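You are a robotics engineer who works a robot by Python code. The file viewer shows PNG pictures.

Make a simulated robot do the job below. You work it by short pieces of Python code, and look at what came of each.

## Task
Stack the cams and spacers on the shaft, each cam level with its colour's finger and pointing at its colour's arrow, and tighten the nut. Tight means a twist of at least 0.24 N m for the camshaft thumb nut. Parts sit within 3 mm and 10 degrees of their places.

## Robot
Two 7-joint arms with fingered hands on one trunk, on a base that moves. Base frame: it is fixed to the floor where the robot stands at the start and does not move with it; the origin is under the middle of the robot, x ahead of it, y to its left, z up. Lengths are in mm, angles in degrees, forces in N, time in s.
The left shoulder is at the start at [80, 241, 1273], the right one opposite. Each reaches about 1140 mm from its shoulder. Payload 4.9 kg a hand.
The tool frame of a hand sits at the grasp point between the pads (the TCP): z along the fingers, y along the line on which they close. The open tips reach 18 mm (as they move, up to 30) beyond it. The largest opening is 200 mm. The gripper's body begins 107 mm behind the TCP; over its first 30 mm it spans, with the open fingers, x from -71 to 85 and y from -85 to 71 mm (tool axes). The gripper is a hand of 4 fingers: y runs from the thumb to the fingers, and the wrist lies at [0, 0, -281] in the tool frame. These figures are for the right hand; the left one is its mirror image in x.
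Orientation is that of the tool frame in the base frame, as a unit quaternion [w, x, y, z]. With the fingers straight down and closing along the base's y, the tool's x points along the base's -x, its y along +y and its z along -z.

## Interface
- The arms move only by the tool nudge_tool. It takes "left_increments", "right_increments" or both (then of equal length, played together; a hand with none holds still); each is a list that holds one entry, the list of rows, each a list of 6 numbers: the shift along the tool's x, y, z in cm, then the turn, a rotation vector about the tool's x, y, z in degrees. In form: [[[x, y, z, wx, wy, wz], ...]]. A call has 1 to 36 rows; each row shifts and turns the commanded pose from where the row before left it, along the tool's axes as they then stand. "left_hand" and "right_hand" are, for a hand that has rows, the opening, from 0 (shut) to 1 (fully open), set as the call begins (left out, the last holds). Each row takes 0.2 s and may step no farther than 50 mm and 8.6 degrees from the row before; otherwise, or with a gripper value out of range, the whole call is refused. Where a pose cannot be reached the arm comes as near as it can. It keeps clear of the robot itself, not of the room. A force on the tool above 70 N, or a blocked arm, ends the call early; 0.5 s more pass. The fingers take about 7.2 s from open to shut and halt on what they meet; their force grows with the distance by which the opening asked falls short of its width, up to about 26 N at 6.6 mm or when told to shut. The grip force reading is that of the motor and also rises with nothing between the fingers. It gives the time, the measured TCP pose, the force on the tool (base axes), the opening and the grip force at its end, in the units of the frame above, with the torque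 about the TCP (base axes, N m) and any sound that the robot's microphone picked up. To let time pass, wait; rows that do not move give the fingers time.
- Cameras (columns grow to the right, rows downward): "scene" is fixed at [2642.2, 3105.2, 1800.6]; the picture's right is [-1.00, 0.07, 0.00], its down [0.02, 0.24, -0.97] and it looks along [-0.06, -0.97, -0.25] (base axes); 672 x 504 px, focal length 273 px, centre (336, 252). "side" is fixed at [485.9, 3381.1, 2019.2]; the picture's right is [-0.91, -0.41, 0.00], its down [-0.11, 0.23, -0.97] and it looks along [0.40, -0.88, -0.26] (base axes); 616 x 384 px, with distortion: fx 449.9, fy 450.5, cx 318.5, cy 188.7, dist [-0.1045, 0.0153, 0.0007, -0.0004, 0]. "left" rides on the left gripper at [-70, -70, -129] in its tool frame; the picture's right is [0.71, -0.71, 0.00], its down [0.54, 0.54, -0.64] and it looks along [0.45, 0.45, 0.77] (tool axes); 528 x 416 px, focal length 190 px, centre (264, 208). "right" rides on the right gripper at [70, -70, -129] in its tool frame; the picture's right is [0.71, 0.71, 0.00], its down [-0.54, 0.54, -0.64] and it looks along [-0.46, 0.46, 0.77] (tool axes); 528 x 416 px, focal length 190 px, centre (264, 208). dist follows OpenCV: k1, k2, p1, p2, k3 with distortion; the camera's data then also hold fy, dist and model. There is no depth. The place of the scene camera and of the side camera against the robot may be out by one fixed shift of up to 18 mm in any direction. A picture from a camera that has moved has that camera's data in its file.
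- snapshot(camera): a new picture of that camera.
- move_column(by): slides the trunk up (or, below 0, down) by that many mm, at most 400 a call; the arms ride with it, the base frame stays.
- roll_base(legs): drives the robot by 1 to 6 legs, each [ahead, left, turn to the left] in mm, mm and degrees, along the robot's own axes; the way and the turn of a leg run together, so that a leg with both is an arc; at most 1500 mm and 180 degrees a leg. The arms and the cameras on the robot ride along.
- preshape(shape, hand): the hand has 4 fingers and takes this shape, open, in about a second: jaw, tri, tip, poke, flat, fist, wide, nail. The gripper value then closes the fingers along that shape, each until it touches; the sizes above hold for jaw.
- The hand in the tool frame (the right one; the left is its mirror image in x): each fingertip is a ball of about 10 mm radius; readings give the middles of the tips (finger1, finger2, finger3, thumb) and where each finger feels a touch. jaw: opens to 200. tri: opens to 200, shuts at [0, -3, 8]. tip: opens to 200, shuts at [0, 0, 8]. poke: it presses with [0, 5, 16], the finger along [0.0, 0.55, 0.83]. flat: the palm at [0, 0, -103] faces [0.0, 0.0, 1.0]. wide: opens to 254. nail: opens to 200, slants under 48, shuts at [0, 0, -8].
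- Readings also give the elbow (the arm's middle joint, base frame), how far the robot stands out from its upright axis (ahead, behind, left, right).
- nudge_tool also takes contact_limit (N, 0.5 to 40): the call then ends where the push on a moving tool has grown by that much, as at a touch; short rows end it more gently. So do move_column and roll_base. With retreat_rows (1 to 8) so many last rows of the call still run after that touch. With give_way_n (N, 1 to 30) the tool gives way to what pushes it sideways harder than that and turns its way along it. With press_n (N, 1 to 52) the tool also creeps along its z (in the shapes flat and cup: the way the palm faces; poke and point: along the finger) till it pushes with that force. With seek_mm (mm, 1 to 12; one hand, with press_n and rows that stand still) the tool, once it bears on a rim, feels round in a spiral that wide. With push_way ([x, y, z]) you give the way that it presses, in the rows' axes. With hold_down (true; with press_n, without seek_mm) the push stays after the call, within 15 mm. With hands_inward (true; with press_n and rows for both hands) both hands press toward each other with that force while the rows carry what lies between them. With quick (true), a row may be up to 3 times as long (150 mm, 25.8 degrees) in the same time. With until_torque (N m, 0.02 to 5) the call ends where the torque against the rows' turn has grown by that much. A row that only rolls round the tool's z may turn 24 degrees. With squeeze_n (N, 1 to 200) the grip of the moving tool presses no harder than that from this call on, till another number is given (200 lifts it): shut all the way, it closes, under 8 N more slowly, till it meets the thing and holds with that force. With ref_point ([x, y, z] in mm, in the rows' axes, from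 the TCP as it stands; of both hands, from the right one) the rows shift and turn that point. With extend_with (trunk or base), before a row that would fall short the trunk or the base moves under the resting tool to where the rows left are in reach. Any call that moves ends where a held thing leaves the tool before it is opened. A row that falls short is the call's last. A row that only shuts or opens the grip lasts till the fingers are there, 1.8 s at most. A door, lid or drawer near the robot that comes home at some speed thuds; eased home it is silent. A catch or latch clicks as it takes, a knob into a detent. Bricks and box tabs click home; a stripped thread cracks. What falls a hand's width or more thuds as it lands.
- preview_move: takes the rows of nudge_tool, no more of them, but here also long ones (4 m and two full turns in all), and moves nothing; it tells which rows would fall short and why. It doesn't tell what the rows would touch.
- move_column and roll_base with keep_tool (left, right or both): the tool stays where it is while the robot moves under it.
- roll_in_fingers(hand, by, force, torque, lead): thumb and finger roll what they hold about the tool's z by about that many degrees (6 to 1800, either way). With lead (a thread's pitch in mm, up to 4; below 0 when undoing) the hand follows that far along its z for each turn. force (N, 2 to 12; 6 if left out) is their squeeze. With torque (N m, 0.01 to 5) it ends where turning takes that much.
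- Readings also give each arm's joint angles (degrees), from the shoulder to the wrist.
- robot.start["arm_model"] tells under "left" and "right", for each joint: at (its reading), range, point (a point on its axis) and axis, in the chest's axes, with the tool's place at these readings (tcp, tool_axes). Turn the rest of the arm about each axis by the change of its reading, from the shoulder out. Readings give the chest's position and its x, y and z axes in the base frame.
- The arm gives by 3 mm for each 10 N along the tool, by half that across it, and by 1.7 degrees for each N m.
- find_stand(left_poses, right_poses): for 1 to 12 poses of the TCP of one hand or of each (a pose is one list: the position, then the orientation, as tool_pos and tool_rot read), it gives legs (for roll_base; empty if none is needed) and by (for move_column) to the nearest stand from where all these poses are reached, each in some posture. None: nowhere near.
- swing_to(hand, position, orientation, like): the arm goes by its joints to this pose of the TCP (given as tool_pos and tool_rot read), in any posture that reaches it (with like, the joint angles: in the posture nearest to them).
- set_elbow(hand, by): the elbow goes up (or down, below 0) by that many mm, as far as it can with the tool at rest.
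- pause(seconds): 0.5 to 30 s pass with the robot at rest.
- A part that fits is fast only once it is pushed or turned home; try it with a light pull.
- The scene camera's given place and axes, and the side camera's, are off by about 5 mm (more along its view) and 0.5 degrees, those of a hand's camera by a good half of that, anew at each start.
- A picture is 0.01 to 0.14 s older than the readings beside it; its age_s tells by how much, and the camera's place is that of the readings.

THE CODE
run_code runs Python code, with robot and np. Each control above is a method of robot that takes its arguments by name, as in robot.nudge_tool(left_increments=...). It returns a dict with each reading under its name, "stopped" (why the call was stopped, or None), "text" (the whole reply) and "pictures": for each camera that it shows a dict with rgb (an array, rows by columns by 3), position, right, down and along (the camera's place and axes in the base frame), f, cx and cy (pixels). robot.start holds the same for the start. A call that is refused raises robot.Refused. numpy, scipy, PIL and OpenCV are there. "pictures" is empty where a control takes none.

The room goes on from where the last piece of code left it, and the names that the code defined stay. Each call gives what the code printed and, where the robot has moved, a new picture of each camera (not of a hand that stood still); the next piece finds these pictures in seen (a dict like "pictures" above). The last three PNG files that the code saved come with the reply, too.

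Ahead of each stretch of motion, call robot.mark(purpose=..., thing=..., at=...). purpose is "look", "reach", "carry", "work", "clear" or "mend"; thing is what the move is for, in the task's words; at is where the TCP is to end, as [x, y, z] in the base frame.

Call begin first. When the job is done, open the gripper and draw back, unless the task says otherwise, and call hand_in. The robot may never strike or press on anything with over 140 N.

Request:
begin()

```text
The code runs in /workdir/runs/start0.
time_s: 0.0
left_tool_pos: [662.4, 429.5, 1277.0]
left_tool_rot: [0.0, 0.0, 1.0, 0.001]
left_force: [-0.3, -0.2, 0.1]
left_torque: [0.01, 0.02, -0.01]
left_opening: 199.8
left_finger_force: 0.1
left_shape: jaw
left_fingertips: [[-109.7, 0.1, 7.3], [0.4, 109.8, 7.7], [110.3, -0.3, 8.5], [0.1, -110.0, 7.8]]
left_joint angles: [63.6, 109.3, -73.1, 89.1, -70.3, 106.1, -58.8]
left_elbow: [302.7, 597.0, 1432.9]
right_tool_pos: [405.7, -423.2, 1292.8]
right_tool_rot: [-0.001, -0.001, 1.0, -0.001]
right_force: [0.5, 0.6, 0.4]
right_torque: [0.02, -0.02, 0.01]
right_opening: 199.8
right_finger_force: 0.0
right_shape: jaw
right_fingertips: [[107.9, 0.6, 8.0], [0.2, 108.7, 8.1], [-109.0, -0.3, 7.8], [0.1, -110.3, 8.3]]
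right_joint angles: [-36.5, 112.1, 56.5, 124.3, 52.4, 102.3, -8.7]
right_elbow: [427.2, -26.3, 1462.7]
trunk travel left (down, up): [-291.0, 549.0]
robot x, y, heading: [-4.4, -0.3, 0.1]
stands out: [784.0, 300.0, 683.0, 544.0]
chest position: [4.4, 0.6, 1273.4]
chest axes: [[1.0, 0.0, -0.0042], [0.0, 1.0, -0.0017], [0.0042, 0.0017, 1.0]]
at 0 s; pictures: scene, right, left, side
```

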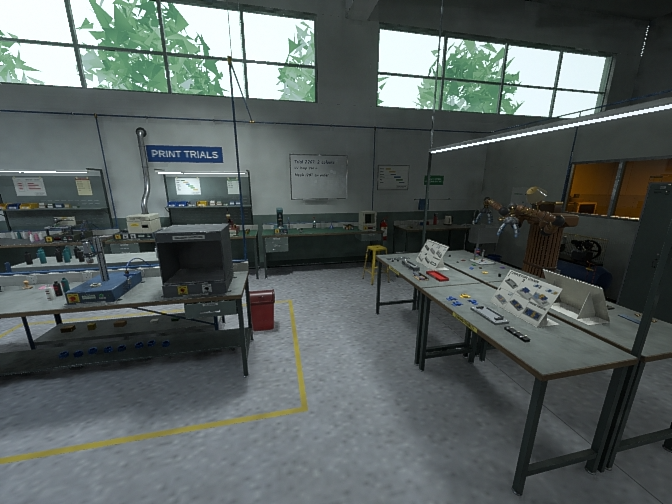

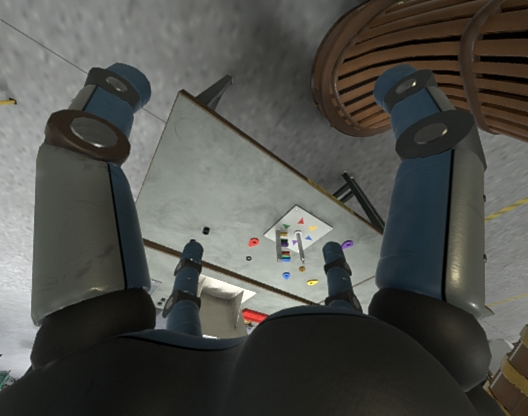

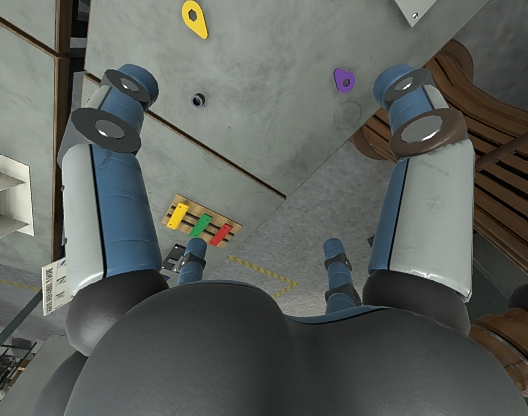

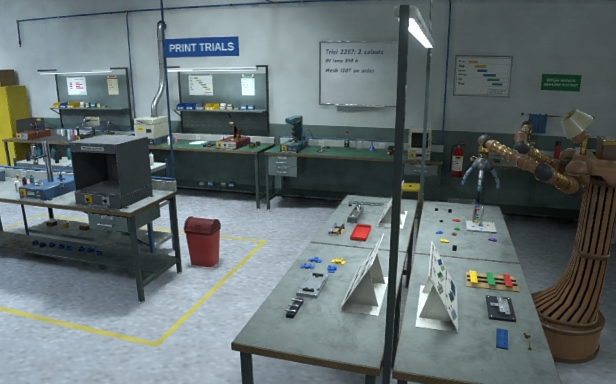

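```python
from PIL import Image
import cv2
S=robot.start
print(S.keys())
for k,p in S['pictures'].items():
    print(k,{a:(b if a!='rgb' else b.shape) for a,b in p.items()})
print(S['arm_model'])
def crop(p,box,sc,name):
    im=Image.fromarray(p['rgb']).crop(box)
    im=im.resize((im.width*sc,im.height*sc),Image.BICUBIC); im.save(name)
P0=S['pictures']
crop(P0['right'],(180,180,380,320),6,'a.png')
crop(P0['side'],(410,180,530,280),9,'b.png')
crop(P0['left'],(0,0,528,416),2,'c.png')
```

```text
dict_keys(['stopped', 'text', 'time_s', 'left_tool_pos', 'left_tool_rot', 'left_force', 'left_torque', 'left_opening', 'left_finger_force', 'left_shape', 'left_fingertips', 'left_joint angles', 'left_elbow', 'right_tool_pos', 'right_tool_rot', 'right_force', 'right_torque', 'right_opening', 'right_finger_force', 'right_shape', 'right_fingertips', 'right_joint angles', 'right_elbow', 'trunk travel left (down, up)', 'robot x, y, heading', 'stands out', 'chest position', 'chest axes', 'pictures', 'arm_model'])
scene {'position': array([2642.2, 3105.2, 1800.6]), 'right': array([-0.9979,  0.0654,  0.    ]), 'down': array([ 0.016 ,  0.2449, -0.9694]), 'along': array([-0.0634, -0.9673, -0.2454]), 'f': 272.7, 'cx': 336.0, 'cy': 252.0, 'age_s': 0.12, 'rgb': (504, 672, 3)}
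right {'position': array([ 334.7, -493.5, 1422.4]), 'right': array([-0.7076,  0.7067, -0.0022]), 'down': array([0.5411, 0.5437, 0.6416]), 'along': array([ 0.4546,  0.4528, -0.767 ]), 'f': 190.1, 'cx': 264.0, 'cy': 208.0, 'age_s': 0.114, 'rgb': (416, 528, 3)}
left {'position': array([ 733.4,  360.3, 1404.6]), 'right': array([-0.7065, -0.7077,  0.0018]), 'down': array([-0.5408,  0.5414,  0.6438]), 'along': array([-0.4566,  0.4539, -0.7652]), 'f': 190.1, 'cx': 264.0, 'cy': 208.0, 'age_s': 0.14, 'rgb': (416, 528, 3)}
side {'position': array([ 485.9, 3381.1, 2019.2]), 'right': array([-0.9114, -0.4115,  0.    ]), 'down': array([-0.1055,  0.2337, -0.9666]), 'along': array([ 0.3978, -0.8809, -0.2565]), 'f': 449.9, 'cx': 318.5, 'cy': 188.7, 'fy': 450.5, 'dist': array([-0.1045,  0.0153,  0.0007, -0.0004,  0.    ]), 'model': 'radial', 'age_s': 0.108, 'rgb': (384, 616, 3)}
{'left': {'at': [63.6, 109.27, -73.08, 89.08, -70.32, 106.13, -58.76], 'range': [[-107.0, 107.0], [-66.0, 124.0], [-147.0, 147.0], [2.0, 147.0], [-164.0, 164.0], [-115.0, 115.0], [-172.0, 172.0]], 'point': [[74.2, 238.6, 111.2], [74.7, 238.8, 0.9], [130.8, 352.2, 45.6], [295.4, 595.5, 161.3], [420.5, 565.0, 212.3], [650.6, 425.1, 291.6], [651.1, 425.3, 221.6]], 'axis': [[-0.0042, -0.0017, 1.0], [0.8957, -0.4447, 0.003], [-0.4184, -0.845, -0.3332], [0.4048, 0.1549, -0.9012], [-0.8197, 0.4983, -0.2825], [0.5179, 0.8554, 0.0061], [-0.0074, -0.0026, 1.0]], 'slides': [False, False, False, False, False, False, False], 'tcp': [652.6, 425.8, 10.9], 'tool_axes': [[-1.0, -0.0008, -0.0074], [-0.0009, 1.0, 0.0026], [0.0074, 0.0026, -1.0]]}, 'right': {'at': [-36.48, 112.07, 56.45, 124.29, 52.39, 102.27, -8.7], 'range': [[-107.0, 107.0], [-66.0, 124.0], [-147.0, 147.0], [2.0, 147.0], [-164.0, 164.0], [-115.0, 115.0], [-172.0, 172.0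]], 'point': [[74.2, -243.3, 110.4], [74.7, -243.1, 0.1], [174.4, -169.2, 51.0], [420.7, -29.8, 191.1], [434.0, -157.2, 243.7], [392.1, -428.5, 302.4], [392.6, -428.3, 232.4]], 'axis': [[0.0042, 0.0017, -1.0], [0.5946, -0.804, 0.0011], [0.7435, 0.5504, 0.3798], [0.5836, -0.2568, -0.7704], [-0.1492, -0.9664, 0.2091], [0.9885, -0.1511, 0.007], [0.0074, 0.0023, -1.0]], 'slides': [False, False, False, False, False, False, False], 'tcp': [394.2, -427.8, 21.7], 'tool_axes': [[-1.0, -0.0001, -0.0074], [-0.0001, 1.0, 0.0023], [0.0074, 0.0023, -1.0]]}}
at 0 s; pictures: a.png, b.png, c.png
```

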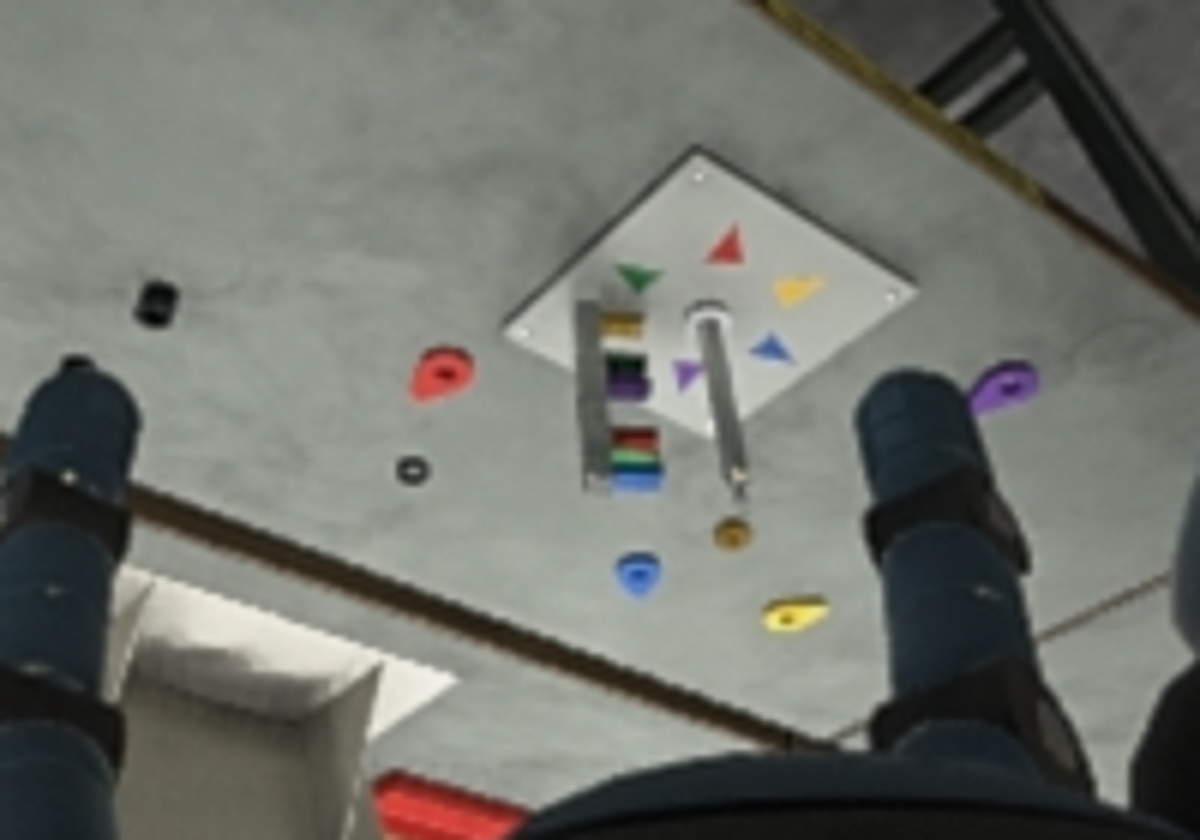

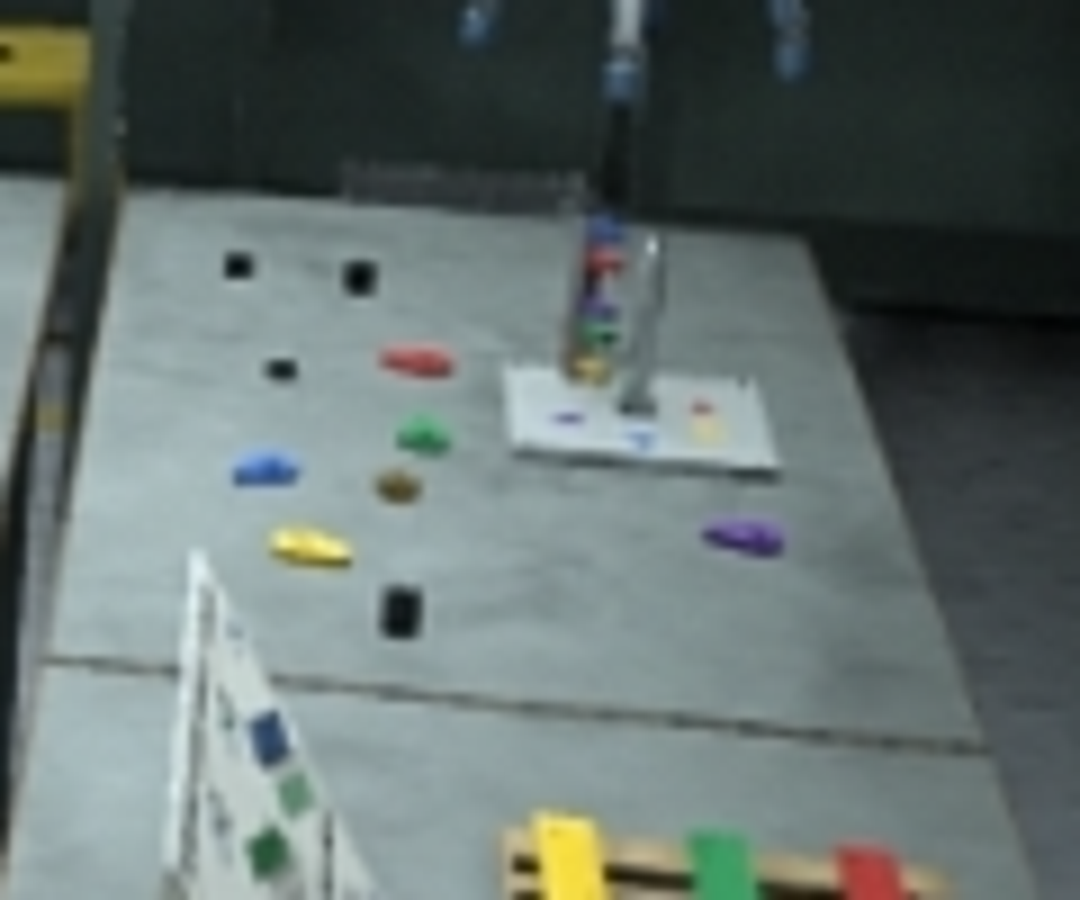

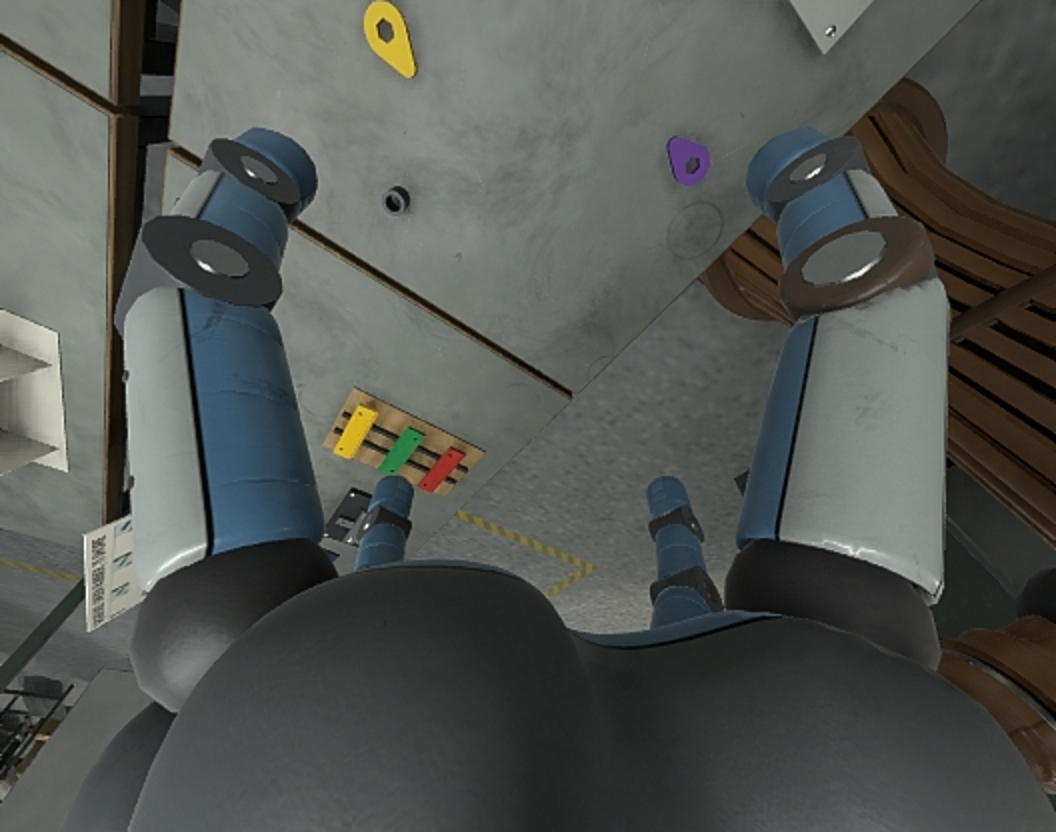

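```python
from scipy.spatial.transform import Rotation as Rot
np.set_printoptions(precision=2,suppress=True,linewidth=160)
def ray(p,u,v):
    if 'dist' in p:
        K=np.array([[p['f'],0,p['cx']],[0,p['fy'],p['cy']],[0,0,1.]])
        x,y=cv2.undistortPoints(np.array([[[u,v]]],float),K,np.array(p['dist']))[0,0]
    else:
        x,y=(u-p['cx'])/p['f'],(v-p['cy'])/p['f']
    d=np.array(p['right'])*x+np.array(p['down'])*y+np.array(p['along'])
    return np.array(p['position'],float),d/np.linalg.norm(d)
def onz(p,u,v,z):
    o,d=ray(p,u,v); return o+d*(z-o[2])/d[2]
def proj(p,X):
    X=np.atleast_2d(np.array(X,float))-p['position']
    c=np.stack([X@p['right'],X@p['down'],X@p['along']],1)
    if 'dist' in p:
        K=np.array([[p['f'],0,p['cx']],[0,p['fy'],p['cy']],[0,0,1.]])
        return cv2.projectPoints(c,np.zeros(3),np.zeros(3),K,np.array(p['dist']))[0][:,0]
    return np.stack([p['cx']+p['f']*c[:,0]/c[:,2],p['cy']+p['f']*c[:,1]/c[:,2]],1)
def tri(obs):
    A=np.zeros((3,3));b=np.zeros(3);R=[]
    for p,u,v in obs:
        o,d=ray(p,u,v);M=np.eye(3)-np.outer(d,d);A+=M;b+=M@o;R.append((M,o))
    X=np.linalg.solve(A,b)
    return X,[float(np.linalg.norm(M@(X-o))) for M,o in R]
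R_=lambda x,y:(P0['right'],180+x/6,180+y/6)
S_=lambda x,y:(P0['side'],410+x/9,180+y/9)
L_=lambda x,y:(P0['left'],x/2,y/2)
print('yellow',tri([R_(787,617),L_(385,31)]),tri([R_(787,617),L_(385,31),S_(302,542)]))
print('purple',tri([R_(1012,385),L_(692,165)]),tri([R_(1012,385),L_(692,165),S_(755,535)]))
print('plate corner',tri([R_(918,291),L_(825,54)]),tri([R_(918,291),L_(825,54),S_(780,468)]))
print('red',tri([R_(445,374),S_(425,358)]))
print('blue',tri([R_(640,574),S_(268,468)]))
print('nut',tri([R_(732,535),S_(398,485)]))
print('sp a',tri([R_(157,303),S_(359,277)]))
print('sp c',tri([R_(412,470),S_(281,369)]))
print('sp d',tri([L_(396,200),S_(401,610)]))
print('shaft base',tri([R_(708,318),S_(637,405)]))
print('shaft top',tri([R_(741,495),S_(653,240)]))
print('post top',tri([R_(598,485),S_(595,220)]))
```

```text
yellow (array([871.08, 425.99, 860.2 ]), [0.7379950021711976, 0.7379950021711791]) (array([871.13, 417.12, 879.95]), [14.268633944366046, 8.841886357452163, 17.851850215828115])
purple (array([546.93, 265.01, 859.29]), [1.1467889053293978, 1.146788905329524]) (array([552.03, 258.46, 878.42]), [14.611601848680975, 9.516878911241712, 15.066598016917641])
plate corner (array([539.48, 119.44, 864.61]), [0.3470546288670174, 0.347054628867087]) (array([543.37, 114.78, 883.56]), [13.381455820451489, 11.954045149304417, 16.544885334209827])
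red (array([842.36, -63.05, 885.28]), [16.28307364656407, 16.283073646563977])
blue (array([924.29, 254.09, 879.73]), [15.982402358495985, 15.982402358496152])
nut (array([821.62, 255.  , 883.18]), [14.203655104878887, 14.20365510487902])
sp a (array([ 928.24, -256.67,  888.68]), [18.088159149835747, 18.088159149836017])
sp c (array([955.37,   5.68, 879.63]), [17.13575210771137, 17.135752107711017])
sp d (array([784.11, 536.8 , 897.39]), [7.700466832521762, 7.700466832522006])
shaft base (array([658.2 ,  12.01, 896.46]), [14.008780514785277, 14.00878051478537])
shaft top (array([ 658.41,   12.58, 1038.32]), [15.182751659880251, 15.182751659880438])
post top (array([ 713.24,  -48.44, 1032.82]), [12.51135868551508, 12.511358685514926])
at 0 s; pictures: none, as the robot has not moved
```

```python
zt=853
pts={'yellow':(787,617,8),'purple':(1012,385,8),'red':(445,374,8),'blue':(640,574,8),'nut':(732,535,8),'spA':(157,303,12),'spC':(412,470,6),'pl1':(918,291,10),'pl2':(697,148,10),'pl3':(503,328,10),'pl4':(712,436,10),'shaft':(708,318,14),'post':(588,303,10),'aR':(727,247,10),'aY':(797,290,10),'aB':(772,350,10),'aP':(685,374,10),'aG':(638,275,10),'spB':(78,365,0)}
W={}
for k,(x,y,h) in pts.items():
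    W[k]=onz(*R_(x,y),zt+h); print(k,W[k])
sd={'yellow':(302,542),'purple':(755,535),'red':(425,358),'blue':(268,468),'nut':(398,485),'spA':(359,277),'spC':(281,369),'pl1':(780,468),'pl2':(752,378),'pl3':(503,366),'pl4':(510,448),'shaft':(637,405)}
d=[]
for k,(x,y) in sd.items():
    e=proj(P0['side'],W[k])[0]-np.array(S_(x,y)[1:]); d.append(e); print(k,e)
d=np.mean(d,0)
def Sc(x,y): 
    p,u,v=S_(x,y); return p,u+d[0],v+d[1]
print('green',onz(*Sc(424,435),zt+8),'spB',onz(*Sc(238,265),zt+10),'spD',onz(*Sc(401,612),zt+18))
print(tri([L_(396,200),Sc(401,595)]))
print('shaft top',tri([R_(741,495),Sc(653,240)]))
print('post top',tri([R_(598,485),Sc(595,220)]))
ims=[robot.snapshot(camera='right')['pictures']['right']['rgb'].astype(float) for i in range(6)]
print(np.std(ims,0).mean())
pa=dict(P0['right']);pa['rgb']=np.mean(ims,0).astype(np.uint8)
crop(pa,(255,195,345,285),12,'a.png')
ims=[robot.snapshot(camera='side')['pictures']['side']['rgb'].astype(float) for i in range(6)]
pb=dict(P0['side']);pb['rgb']=np.mean(ims,0).astype(np.uint8)
crop(pb,(425,195,505,260),14,'b.png')
crop(P0['scene'],(440,180,600,300),7,'c.png')
```

```text
yellow [871.09 424.59 861.  ]
purple [545.38 263.52 861.  ]
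red [842.56 -49.87 861.  ]
blue [921.05 267.62 861.  ]
nut [822.31 276.06 861.  ]
spA [ 927.24 -249.55  865.  ]
spC [952.84  15.92 859.  ]
pl1 [539.78 121.42 863.  ]
pl2 [568.47 -89.12 863.  ]
pl3 [773.57 -56.84 863.  ]
pl4 [745.37 150.06 863.  ]
shaft [659.32  35.62 867.  ]
post [712.26 -32.85 863.  ]
aR [608.39  -7.11 863.  ]
aY [599.38  60.74 863.  ]
aB [649.82  99.93 863.  ]
aP [712.55  75.92 863.  ]
aG [668.75 -29.23 863.  ]
spB [1040.48 -247.83  853.  ]
yellow [1.13 5.15]
purple [1.55 4.79]
red [0.97 5.01]
blue [1.45 4.8 ]
nut [0.72 5.27]
spA [1.15 4.77]
spC [1.33 4.74]
pl1 [0.78 5.31]
pl2 [1.54 5.7 ]
pl3 [1.48 4.78]
pl4 [1.37 4.87]
shaft [0.78 5.77]
green [815.98 147.59 861.  ] spB [1035.46 -236.92  863.  ] spD [778.89 558.09 871.  ]
(array([779.81, 542.96, 877.85]), [1.757729299451681, 1.7577292994514917])
shaft top (array([ 657.79,   33.84, 1015.18]), [0.143999301039836, 0.14399930103946235])
post top (array([ 712.71,  -31.4 , 1009.54]), [3.903988693165362, 3.903988693165126])
2.7987919365194385
at 0 s; pictures: a.png, b.png, c.png
```

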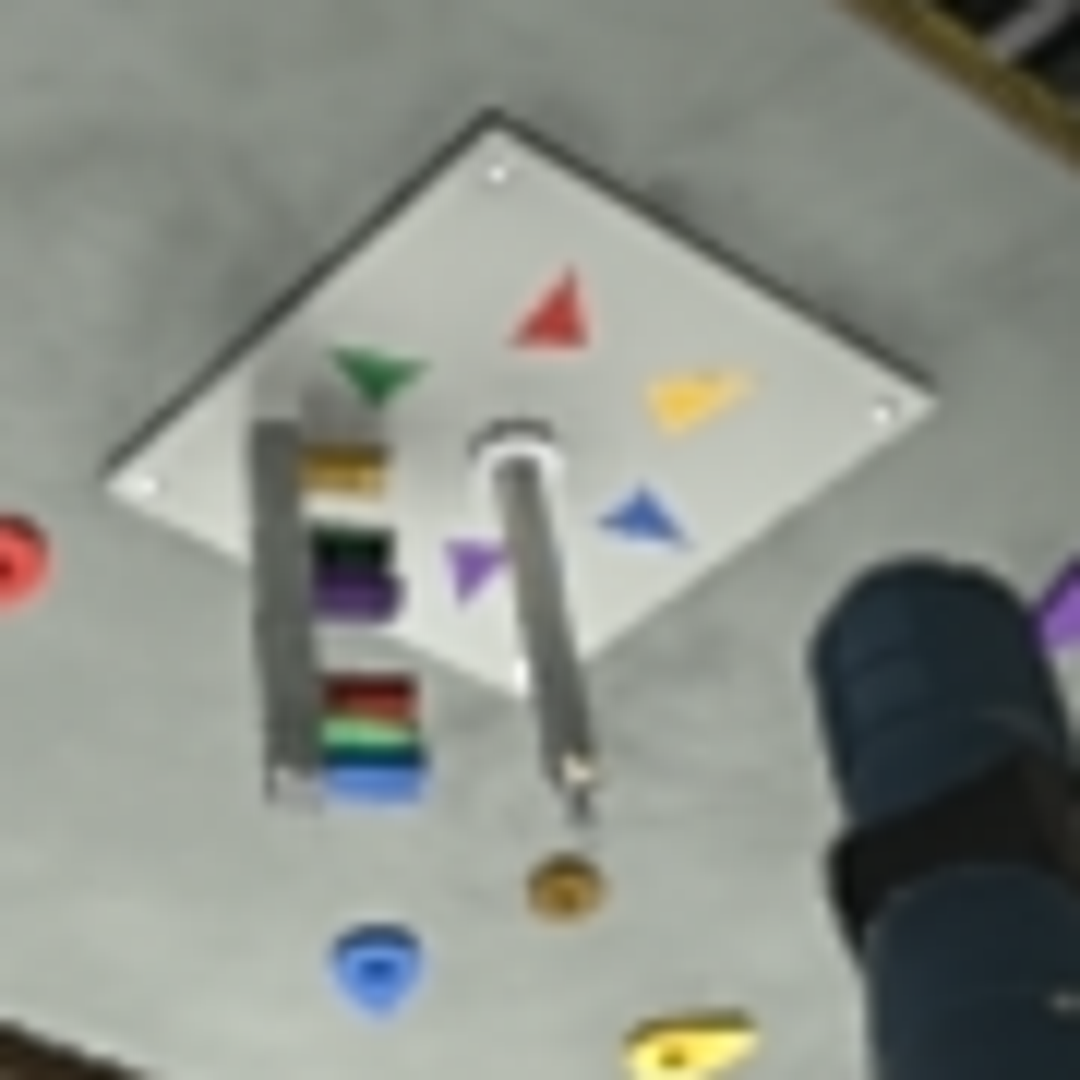

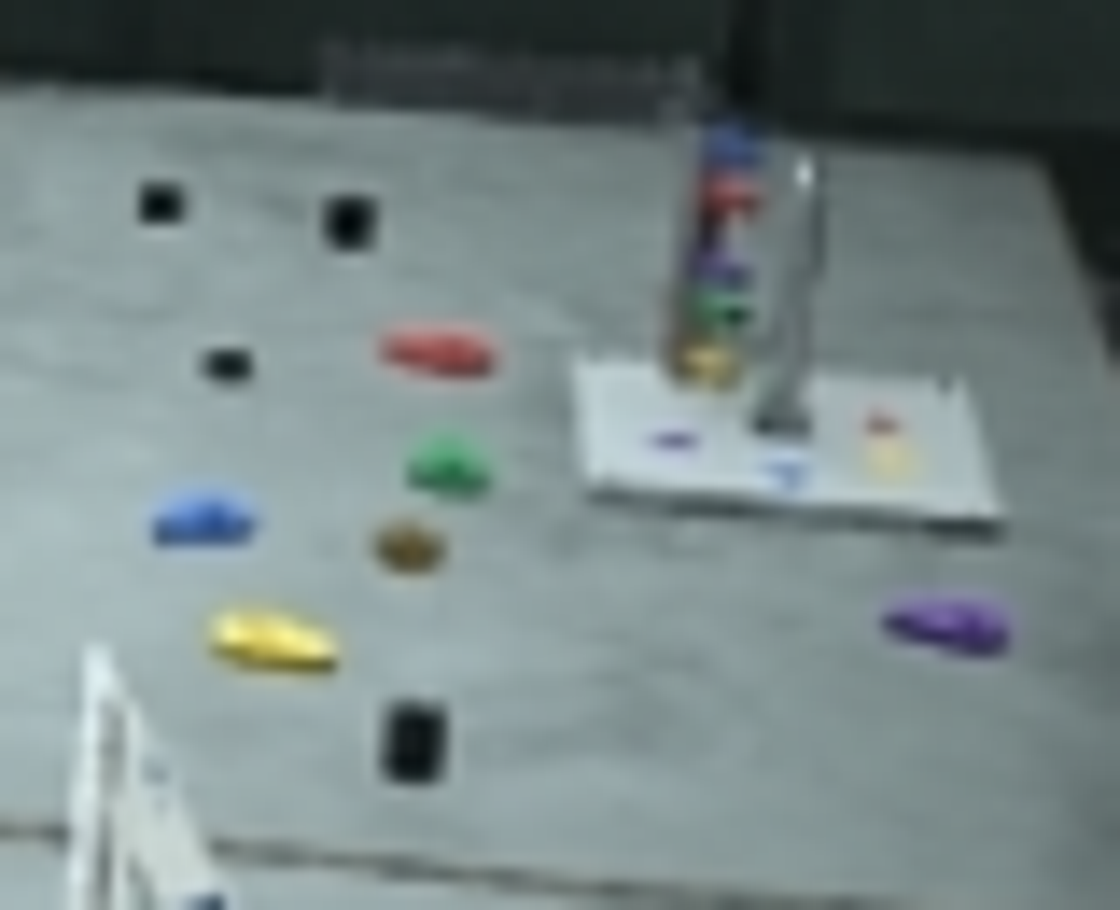

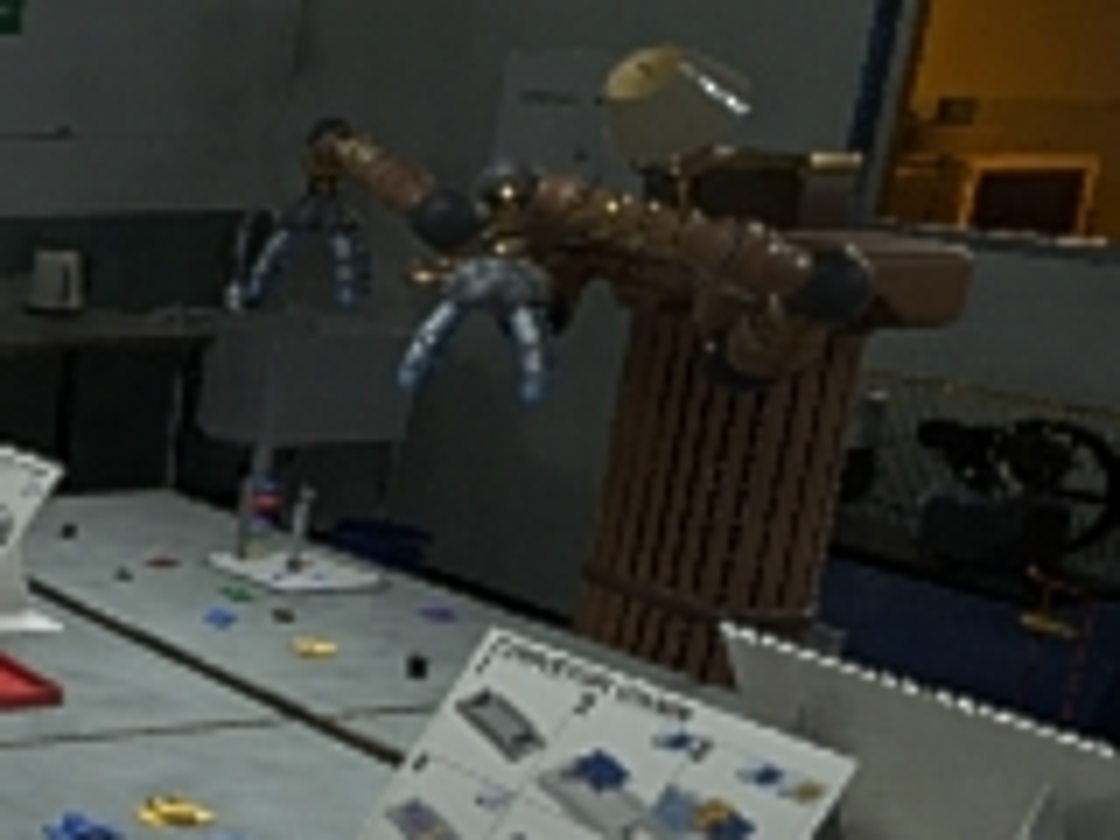

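```python
print('table edge',onz(*L_(572,396),zt),onz(*L_(980,0),zt),onz(P0['right'],181,91,zt),onz(P0['right'],380,233,zt))
def ortho(p,z,c,half,res=0.25,name=None):
    n=int(2*half/res)
    # image up = +x, image left = +y
    ii,jj=np.meshgrid(np.arange(n),np.arange(n),indexing='ij')
    X=np.stack([c[0]+half-(ii+.5)*res,c[1]+half-(jj+.5)*res,np.full(ii.shape,float(z))],-1).reshape(-1,3)
    uv=proj(p,X).reshape(n,n,2).astype(np.float32)-0.5
    im=cv2.remap(p['rgb'],uv[...,0],uv[...,1],cv2.INTER_CUBIC)
    if name: Image.fromarray(im).save(name)
    return im
A=[ortho(P0['left'],861,W['yellow'],60,.4),ortho(P0['left'],861,W['purple'],60,.4),ortho(pa,861,W['red'],60,.4),ortho(pa,861,W['blue'],60,.4)]
Image.fromarray(np.hstack(A)).save('a.png')
# vertical plane through shaft and post
def vplane(p,o,ang,s0,s1,z0,z1,res=.25):
    d=np.array([np.cos(np.radians(ang)),np.sin(np.radians(ang))])
    zz,ss=np.meshgrid(np.arange(z1,z0,-res)-res/2,np.arange(s0,s1,res)+res/2,indexing='ij')
    X=np.stack([o[0]+ss*d[0],o[1]+ss*d[1],zz],-1).reshape(-1,3)
    uv=proj(p,X).reshape(zz.shape+(2,)).astype(np.float32)-0.5
    return cv2.remap(p['rgb'],uv[...,0],uv[...,1],cv2.INTER_CUBIC)
Image.fromarray(vplane(pa,W['shaft'],128,-120,40,840,1040,.2)).save('b.png')
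def Rdown(yaw):
    return Rot.from_euler('z',yaw,degrees=True)*Rot.from_quat([0,1,0,0])
def q_(R): 
    x,y,z,w=R.as_quat(); return [w,x,y,z]
def pose(p,yaw): return [float(a) for a in list(p)+q_(Rdown(yaw))]
r=robot.find_stand(left_poses=[pose([871,425,865],0),pose([545,264,865],0),pose([780,545,865],0),pose([921,268,865],0),pose([659,35,1070],0),pose([659,35,920],0)],right_poses=[pose([1038,-240,865],0),pose([953,16,865],0),pose([659,35,1070],0),pose([659,35,920],0)])
print(r['text'])
```

```text
table edge [381.31 597.5  853.  ] [468.48  -8.   853.  ] [ 545.86 -586.88  853.  ] [412.94 301.98 853.  ]
legs: [[300.0, -75.0, 0.0], [0.0, 0.0, 15.0]]
by: 100.0
at 0 s; pictures: scene, side, a.png, b.png
```

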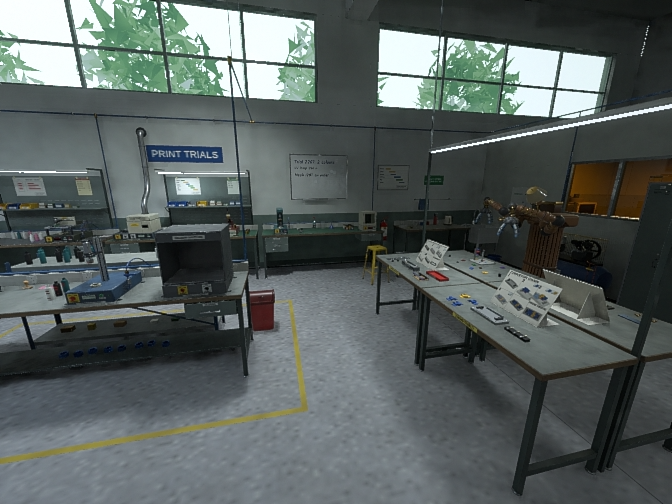

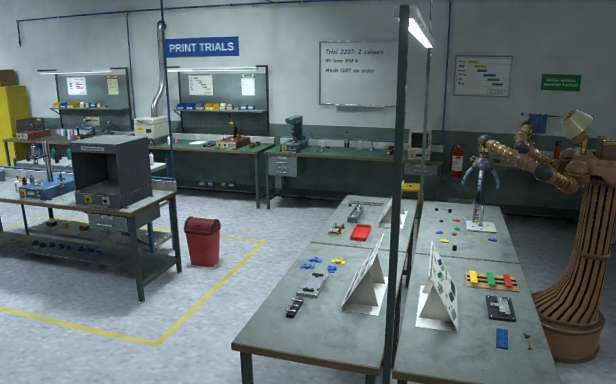

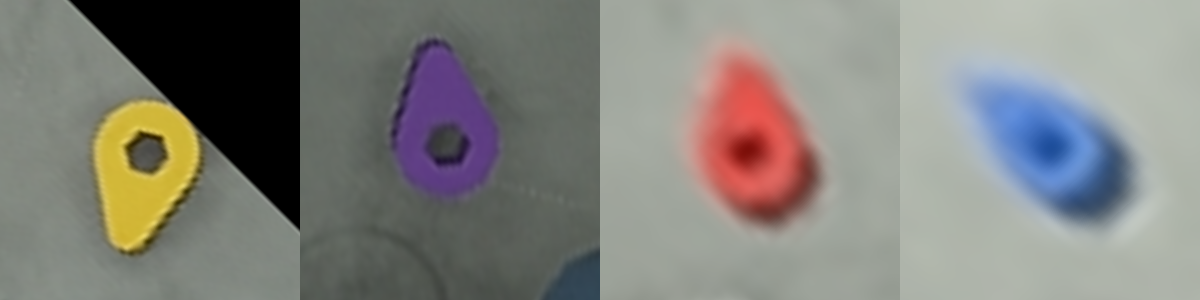

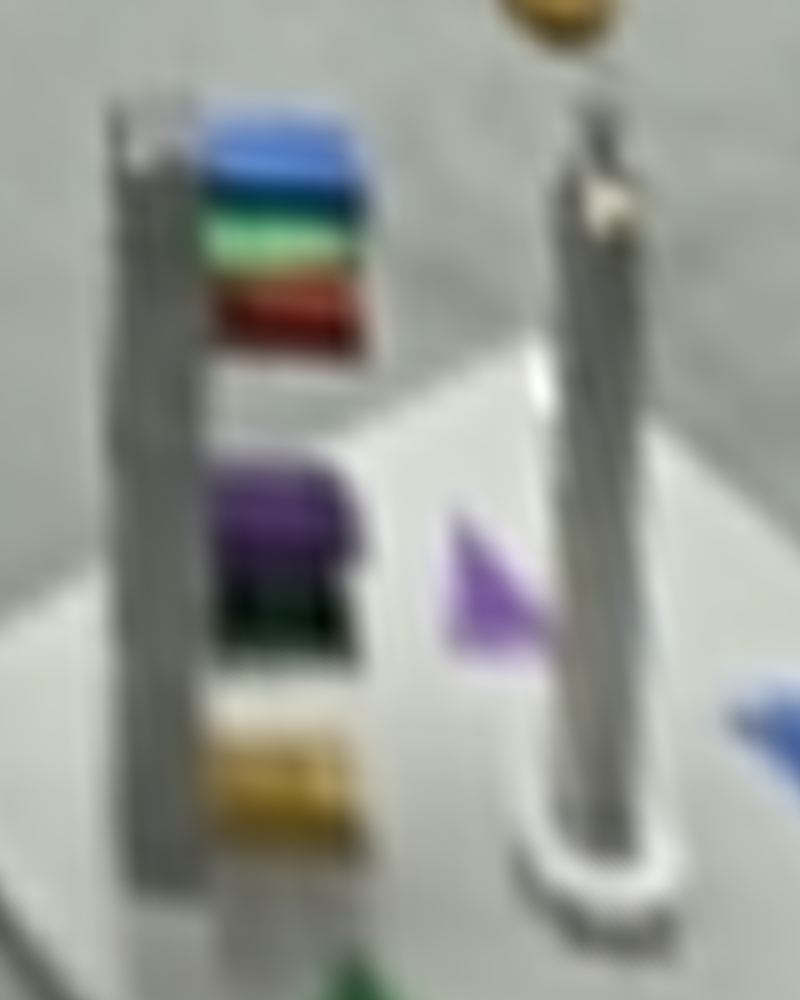

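```python
from scipy.optimize import least_squares
AM=S['arm_model']
def fk(hand,q,chest=(4.4,.6,1273.4),head=0,allp=False):
    m=AM[hand];R=np.eye(3);t=np.zeros(3);pts=[]
    for i in range(7):
        a=np.array(m['axis'][i]);a/=np.linalg.norm(a);p=np.array(m['point'][i])
        pts.append(R@p+t)
        Ri=Rot.from_rotvec(a*np.radians(q[i]-m['at'][i])).as_matrix()
        t=R@(p-Ri@p)+t;R=R@Ri
    C=Rot.from_euler('z',head,degrees=True).as_matrix()@np.array(S['chest axes']).T
    pos=C@(R@np.array(m['tcp'])+t)+chest
    Rt=C@R@np.array(m['tool_axes']).T
    if allp: return pos,Rt,np.array([C@p+chest for p in pts])
    return pos,Rt
print(fk('left',AM['left']['at'],allp=True))
m=AM['left'];Pp=np.array(m['point']);print(np.linalg.norm(Pp[3]-Pp[1]),np.linalg.norm(Pp[5]-Pp[3]))
def ik(hand,p,yaw,q0=None,chest=(4.4,.6,1273.4),head=0,w=0.02):
    m=AM[hand];rg=np.array(m['range']);q0=np.array(m['at'] if q0 is None else q0,float)
    Rt=Rdown(yaw).as_matrix()
    def f(q):
        pos,R=fk(hand,q,chest,head)
        return np.r_[pos-p,300*Rot.from_matrix(R@Rt.T).as_rotvec(),w*(q-q0)]
    s=least_squares(f,np.clip(q0,rg[:,0]+1,rg[:,1]-1),bounds=(rg[:,0],rg[:,1]))
    return s.x,np.linalg.norm(s.fun[:6])
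for ch,hd in [((4,0,1273),0),((130,0,1273),0),((180,0,1273),0),((150,0,1200),8),((150,0,1273),8)]:
    print(ch,hd)
    for h,p in [('left',[871,425,865]),('left',[545,264,865]),('left',[780,545,865]),('left',[921,268,865]),('left',[659,35,1070]),('left',[659,35,920]),('right',[1038,-240,865]),('right',[953,16,865]),('right',[659,35,1070]),('right',[659,35,920])]:
        q,e=ik(h,np.array(p),0,chest=ch,head=hd);print(' ',h,p,q.round(0),round(e,1))
```

```text
(array([ 657.05,  426.42, 1280.84]), array([[-1., -0.,  0.],
       [-0.,  1.,  0.],
       [-0.,  0., -1.]]), array([[  79.07,  239.39, 1383.88],
       [  79.1 ,  239.4 , 1273.58],
       [ 135.39,  352.88, 1317.85],
       [ 300.48,  596.37, 1432.45],
       [ 425.79,  565.96, 1482.97],
       [ 656.22,  426.2 , 1561.54],
       [ 656.43,  426.28, 1491.54]]))
449.0785454683846 414.94733400758224
(4, 0, 1273) 0
  left [871, 425, 865] [ 36.  82. -95.  46. -92.  81. -79.] 0.0
  left [545, 264, 865] [  63.   79. -101.  123. -105.   86.  -28.] 0.0
  left [780, 545, 865] [ 54.  83. -96.  63. -94.  81. -80.] 0.0
  left [921, 268, 865] [ 16.  82. -93.  30. -91.  81. -76.] 0.0
  left [659, 35, 1070] [ 28.  98. -87.  99. -82.  91. -19.] 0.0
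  left [659, 35, 920] [ 28.  84. -94. 100. -96.  87. -18.] 0.0
  right [1038, -240, 865] [-6. 81. 85. 11. 97. 73. 84.] 76.6
  right [953, 16, 865] [-22.  82.  91.  11.  91.  76. 101.] 41.8
  right [659, 35, 1070] [-71.  95.  85.  94.  85.  95.  66.] 0.0
  right [659, 35, 920] [-70.  89.  99.  94.  91.  81.  66.] 0.0
(130, 0, 1273) 0
  left [871, 425, 865] [ 55.  83. -97.  82. -96.  82. -62.] 0.0
  left [545, 264, 865] [  73.   77. -107.  141. -111.   90.  -19.] 0.0
  left [780, 545, 865] [ 72.  83. -99.  91. -97.  81. -70.] 0.0
  left [921, 268, 865] [ 39.  82. -96.  76. -96.  82. -52.] 0.0
  left [659, 35, 1070] [ 33. 100. -86. 120. -79.  88.  -3.] 0.0
  left [659, 35, 920] [ 33.  82. -95. 120. -99.  90.  -3.] 0.0
  right [1038, -240, 865] [-18.  83.  95.  36.  90.  81.  71.] 0.0
  right [953, 16, 865] [-45.  84.  98.  55.  91.  80.  80.] 0.0
  right [659, 35, 1070] [-85.  92.  82. 114.  84.  97.  61.] 0.0
  right [659, 35, 920] [-85.  92. 101. 114.  93.  79.  60.] 0.0
(180, 0, 1273) 0
  left [871, 425, 865] [ 61.  83. -98.  92. -98.  82. -58.] 0.0
  left [545, 264, 865] [  77.   75. -110.  147. -114.   92.  -18.] 5.4
  left [780, 545, 865] [  78.   84. -100.   99.  -98.   81.  -67.] 0.0
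  left [921, 268, 865] [ 45.  82. -97.  87. -98.  83. -46.] 0.0
  left [659, 35, 1070] [ 34. 102. -85. 127. -78.  87.   3.] 0.0
  left [659, 35, 920] [  34.   80.  -95.  127. -101.   92.    3.] 0.0
  right [1038, -240, 865] [-28.  84.  98.  58.  91.  80.  60.] 0.0
  right [953, 16, 865] [-53.  85. 100.  69.  92.  79.  74.] 0.0
  right [659, 35, 1070] [-91.  91.  80. 121.  84.  98.  60.] 0.0
  right [659, 35, 920] [-91.  93. 102. 121.  94.  78.  59.] 0.0
(150, 0, 1200) 8
  left [871, 425, 865] [ 46.  87. -94.  82. -92.  86. -62.] 0.0
  left [545, 264, 865] [ 61.  83. -97. 142. -99.  91. -17.] 0.0
  left [780, 545, 865] [ 62.  87. -94.  91. -93.  86. -69.] 0.0
  left [921, 268, 865] [ 30.  87. -93.  75. -92.  86. -52.] 0.0
  left [659, 35, 1070] [ 25. 109. -83. 115. -70.  89.  -7.] 0.0
  left [659, 35, 920] [ 23.  91. -90. 118. -90.  89.  -3.] 0.0
  right [1038, -240, 865] [-21.  88.  95.  61.  90.  85.  57.] 0.0
  right [953, 16, 865] [-47.  89.  95.  73.  90.  84.  71.] 0.0
  right [659, 35, 1070] [-80.  91.  69. 120.  79. 107.  57.] 0.0
  right [659, 35, 920] [-84.  92.  91. 123.  89.  88.  58.] 0.0
(150, 0, 1273) 8
  left [871, 425, 865] [ 45.  82. -97.  79. -96.  82. -63.] 0.0
  left [545, 264, 865] [  63.   76. -106.  139. -111.   91.  -19.] 0.0
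  left [780, 545, 865] [ 62.  83. -99.  89. -97.  81. -70.] 0.0
  left [921, 268, 865] [ 29.  82. -96.  73. -96.  82. -53.] 0.0
  left [659, 35, 1070] [ 24. 100. -86. 117. -79.  89.  -4.] 0.0
  left [659, 35, 920] [ 24.  82. -94. 117. -99.  90.  -4.] 0.0
  right [1038, -240, 865] [-20.  83.  97.  59.  92.  80.  58.] 0.0
  right [953, 16, 865] [-46.  85. 100.  71.  92.  79.  72.] 0.0
  right [659, 35, 1070] [-83.  91.  80. 122.  84.  98.  58.] 0.0
  right [659, 35, 920] [-82.  93. 102. 123.  94.  79.  58.] 0.0
at 0 s; pictures: none, as the robot has not moved
```

```python
print('legs',onz(P0['right'],346,175,0),onz(P0['right'],230,77,0))
robot.mark(purpose='reach',thing='yellow cam',at=[871,425,875])
st=robot.roll_base(legs=[[135,0,8]])
print(st['text'])
```

```text
legs [424.39 579.38   0.  ] [ 579.79 -550.3     0.  ]
time_s: 2.1
left_tool_pos: [732.7, 528.3, 1274.7]
left_tool_rot: [-0.002, -0.071, 0.997, -0.001]
left_force: [0.6, 0.1, -0.3]
left_torque: [-0.02, 0.01, -0.02]
left_opening: 199.8
left_finger_force: 0.1
left_shape: jaw
left_fingertips: [[-109.7, 0.1, 7.3], [0.4, 109.8, 7.7], [110.3, -0.3, 8.5], [0.1, -110.0, 7.8]]
left_joint angles: [63.6, 109.2, -73.1, 89.0, -70.3, 106.2, -58.8]
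left_elbow: [351.1, 644.3, 1434.3]
right_tool_pos: [597.0, -353.3, 1292.1]
right_tool_rot: [-0.002, -0.07, 0.998, 0.0]
right_force: [0.0, -0.1, -0.2]
right_torque: [0.0, 0.02, -0.02]
right_opening: 199.8
right_finger_force: 0.1
right_shape: jaw
right_fingertips: [[107.9, 0.6, 8.0], [0.2, 108.7, 8.1], [-109.0, -0.3, 7.8], [0.1, -110.3, 8.3]]
right_joint angles: [-36.5, 112.0, 56.5, 124.2, 52.4, 102.3, -8.6]
right_elbow: [558.0, 41.5, 1461.7]
trunk travel left (down, up): [-291.0, 549.0]
robot x, y, heading: [133.5, 6.4, 8.0]
stands out: [785.0, 300.0, 683.0, 544.0]
chest position: [139.9, 12.2, 1272.0]
chest axes: [[0.9902, 0.1394, -0.005], [-0.1394, 0.9902, -0.0018], [0.0047, 0.0025, 1.0]]
at 2 s; pictures: scene, right, left, side
```

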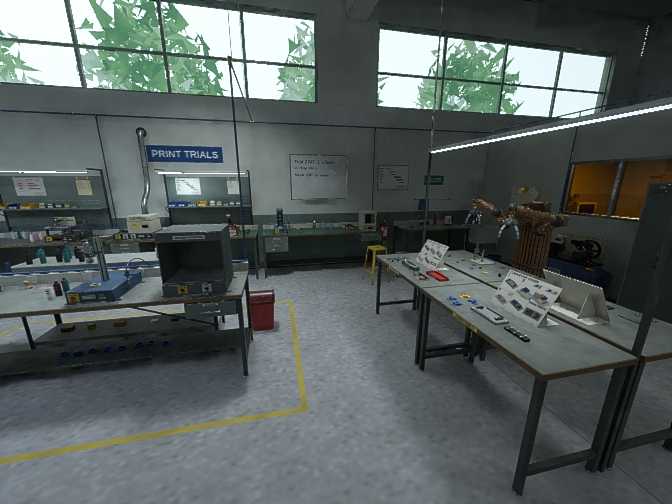

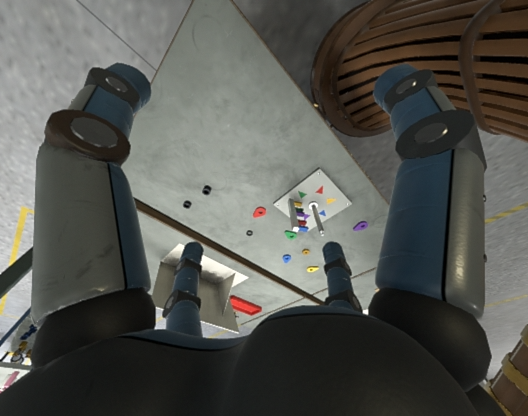

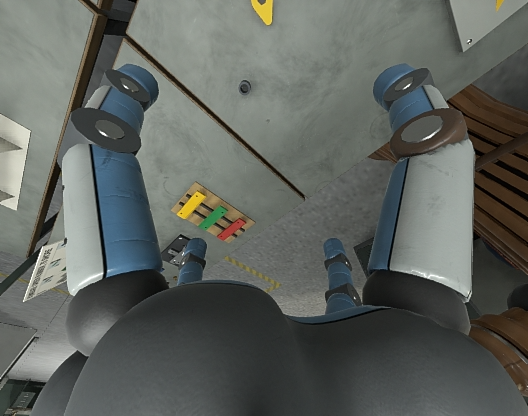

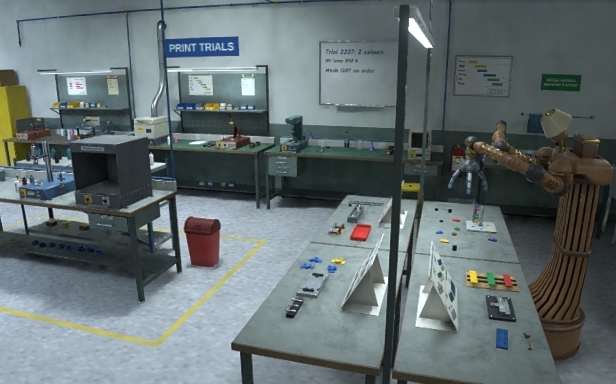

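```python
LOG=[]
def snap(cam,n=4,tag=''):
    rs=[robot.snapshot(camera=cam) for i in range(n)]
    p=dict(rs[-1]['pictures'][cam]);p['rgb']=np.mean([r['pictures'][cam]['rgb'].astype(float) for r in rs],0).round().astype(np.uint8)
    p['cam']=cam;p['tag']=tag
    if cam in('left','right'):
        src=rs[-1] if cam+'_tool_pos' in rs[-1] else st
        p['tp']=np.array(src[cam+'_tool_pos']);w,x,y,z=src[cam+'_tool_rot'];p['tR']=Rot.from_quat([x,y,z,w]);p['tips']=np.array(src[cam+'_fingertips'])
        if 'CMD' in globals(): p['cmd']=(CMD[cam][0].copy(),CMD[cam][1])
    LOG.append(p);return p
def meas(h,s=None):
    s=s or st;w,x,y,z=s[h+'_tool_rot'];return np.array(s[h+'_tool_pos'],float),Rot.from_quat([x,y,z,w])
def yaw_of(R):
    y=R.as_matrix()[:,1];return np.degrees(np.arctan2(-y[0],y[1]))
L1=snap('left',tag='L1');R1=snap('right',tag='R1')
CMD={h:list(meas(h)) for h in('left','right')}
YAW={h:yaw_of(CMD[h][1]) for h in CMD}
from scipy.interpolate import make_interp_spline
def path_pts(p0,wps,rad=40):
    P=[np.array(p0,float)]+[np.array(w,float) for w in wps];out=[P[0]]
    for i in range(1,len(P)-1):
        a,b,c=P[i-1],P[i],P[i+1];la,lc=np.linalg.norm(a-b),np.linalg.norm(c-b)
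        ra=min(rad,la*(.8 if i==1 else .5));rc=min(rad,lc*(.8 if i==len(P)-2 else .5))
        s=b+(a-b)/la*ra;e=b+(c-b)/lc*rc
        for t in np.linspace(0,1,15): out.append((1-t)**2*s+2*t*(1-t)*b+t*t*e)
    out.append(P[-1]);return np.array(out)
def prof(n):
    if n<=2: return np.arange(1,n+1)/n
    k=np.arange(n)+.5;r=min(3,n/2);v=np.minimum(1,np.minimum(k,n-k)/r+.08);return np.cumsum(v)/v.sum()
def need(h,wps,yaw,step,rad):
    P=path_pts(CMD[h][0],wps,rad);Ln=np.linalg.norm(np.diff(P,axis=0),axis=1).sum();dy=abs(yaw-YAW[h])
    for n in range(1,37):
        m=np.diff(np.r_[0,prof(n)]).max()
        if Ln*m<=step and dy*m<=8.2: return n
    raise Exception('too long')
def mkrows(h,wps,yaw,n,rad=40):
    p,R=CMD[h];P=path_pts(p,wps,rad);s=np.r_[0,np.cumsum(np.linalg.norm(np.diff(P,axis=0),axis=1))]+np.arange(len(P))*1e-9
    tilt=(R*Rdown(YAW[h]).inv()).as_rotvec();rows=[]
    for u in prof(n):
        pn=np.array([np.interp(u*s[-1],s,P[:,k]) for k in range(3)])
        Rn=Rot.from_rotvec(tilt*(1-u))*Rdown(YAW[h]+u*(yaw-YAW[h]))
        rows.append([float(a) for a in np.r_[R.inv().apply(pn-p)/10,np.degrees((R.inv()*Rn).as_rotvec())]]);p,R=pn,Rn
    return rows,p,R
def show(h):
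    p,R=meas(h);z=R.as_matrix()[:,2]
    print(h,'pos',p,'cmd',CMD[h][0],'yaw %.2f/%.2f'%(yaw_of(R),YAW[h]),'tilt',np.degrees(z[:2]),'F',st[h+'_force'],'T',st[h+'_torque'],'open',st[h+'_opening'],'ff',st[h+'_finger_force'])
    print('   tips',st[h+'_fingertips'],'q',st[h+'_joint angles'])
    for l in st['text'].split('\n'):
        k=l.split(':')[0]
        if k not in S: print('   >>',l)
def resync(h):
    p,R=meas(h);CMD[h]=[p,R];YAW[h]+=(yaw_of(R)-YAW[h]+180)%360-180
def go(left=None,right=None,n=None,step=42,rad=40,hold=0,preview=False,**kw):
    """each: (waypoints, yaw or None, opening mm or None)"""
    global st
    T={h:list(t) for h,t in(('left',left),('right',right)) if t is not None}
    for h,t in T.items():
        if t[1] is None:t[1]=YAW[h]
    N=max([need(h,t[0],t[1],step,rad) for h,t in T.items()]+[n or 1]);a={};end={}
    for h,t in T.items():
        rows,p,R=mkrows(h,t[0],t[1],N,rad);a[h+'_increments']=[rows+[[0.]*6]*hold];end[h]=(p,R,t[1])
    if preview:
        print(robot.preview_move(**a)['text']);return
    for h,t in T.items():
        if t[2] is not None:a[h+'_hand']=t[2]/200
    st=robot.nudge_tool(**a,**kw)
    print('t',st['time_s'],'rows',N,'stopped:',st['stopped'])
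    for h in T:
        CMD[h]=list(end[h][:2]);YAW[h]=end[h][2]
        if st['stopped'] or 'press_n' in kw or 'give_way_n' in kw: resync(h)
        show(h)
crop(R1,(170,160,380,285),6,'a.png')
for k,(u,v,z) in dict(spA=(207,190,866),spB=(187,204.5,862),spC=(249.5,233,858),green=(291,236,862)).items(): print(k,onz(R1,u,v,z))
robot.mark(purpose='reach',thing='yellow cam (left hand), first spacer (right hand)',at=[871,425,960])
st=robot.preshape(shape='tip',hand='left');st=robot.preshape(shape='tip',hand='right')
show('left')
go(left=([[871,425,960]],-11,66),right=([[925,-250,1000]],8,56),n=20)
L2=snap('left',tag='L2');R2=snap('right',tag='R2')
crop(L2,(0,0,528,416),2,'b.png');crop(R2,(0,0,528,416),2,'c.png')
```

```text
spA [ 925.38 -249.03  866.  ]
spB [1037.99 -247.88  862.  ]
spC [953.28  17.71 858.  ]
green [817.95 138.13 862.  ]
left pos [ 731.7  529.2 1276.3] cmd [ 732.7  528.3 1274.7] yaw 8.15/8.15 tilt [-0.11 -0.12] F [0.4, -0.4, 0.2] T [0.0, 0.03, -0.01] open 199.6 ff 0.1
   tips [[-144.3, -0.6, -11.6], [0.4, 109.8, 7.7], [144.1, -0.4, -10.7], [0.1, -110.0, 7.8]] q [63.6, 109.3, -73.1, 89.0, -70.3, 106.2, -58.8]
t 9.0 rows 20 stopped: None
left pos [869.3 423.9 963.6] cmd [871. 425. 960.] yaw -11.14/-11.00 tilt [0.15 0.33] F [0.2, -0.5, -0.1] T [-0.03, 0.02, -0.04] open 66.2 ff 0.1
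   tips [[-146.0, 0.3, -12.8], [-0.2, 42.8, 8.8], [145.8, -0.4, -12.8], [0.1, -42.6, 8.0]] q [44.8, 89.8, -92.9, 82.8, -90.4, 86.9, -71.0]
   >> left joints allow a turn about the tool's z of: [100.0, -240.0]
   >> right joints allow a turn about the tool's z of: [140.0, -200.0]
right pos [ 921.8 -251.7 1000.9] cmd [ 925. -250. 1000.] yaw 8.02/8.00 tilt [-0.11 -0.01] F [-0.4, 0.8, 0.6] T [-0.02, 0.02, -0.01] open 57.3 ff 0.0
   tips [[146.5, 0.2, -14.3], [0.2, 37.3, 7.6], [-146.3, 0.2, -15.2], [-0.3, -37.8, 7.7]] q [-31.7, 92.2, 90.9, 89.7, 88.0, 89.0, 32.0]
   >> left joints allow a turn about the tool's z of: [100.0, -240.0]
   >> right joints allow a turn about the tool's z of: [140.0, -200.0]
at 9 s; pictures: scene, right, left, side, a.png, b.png, c.png
```

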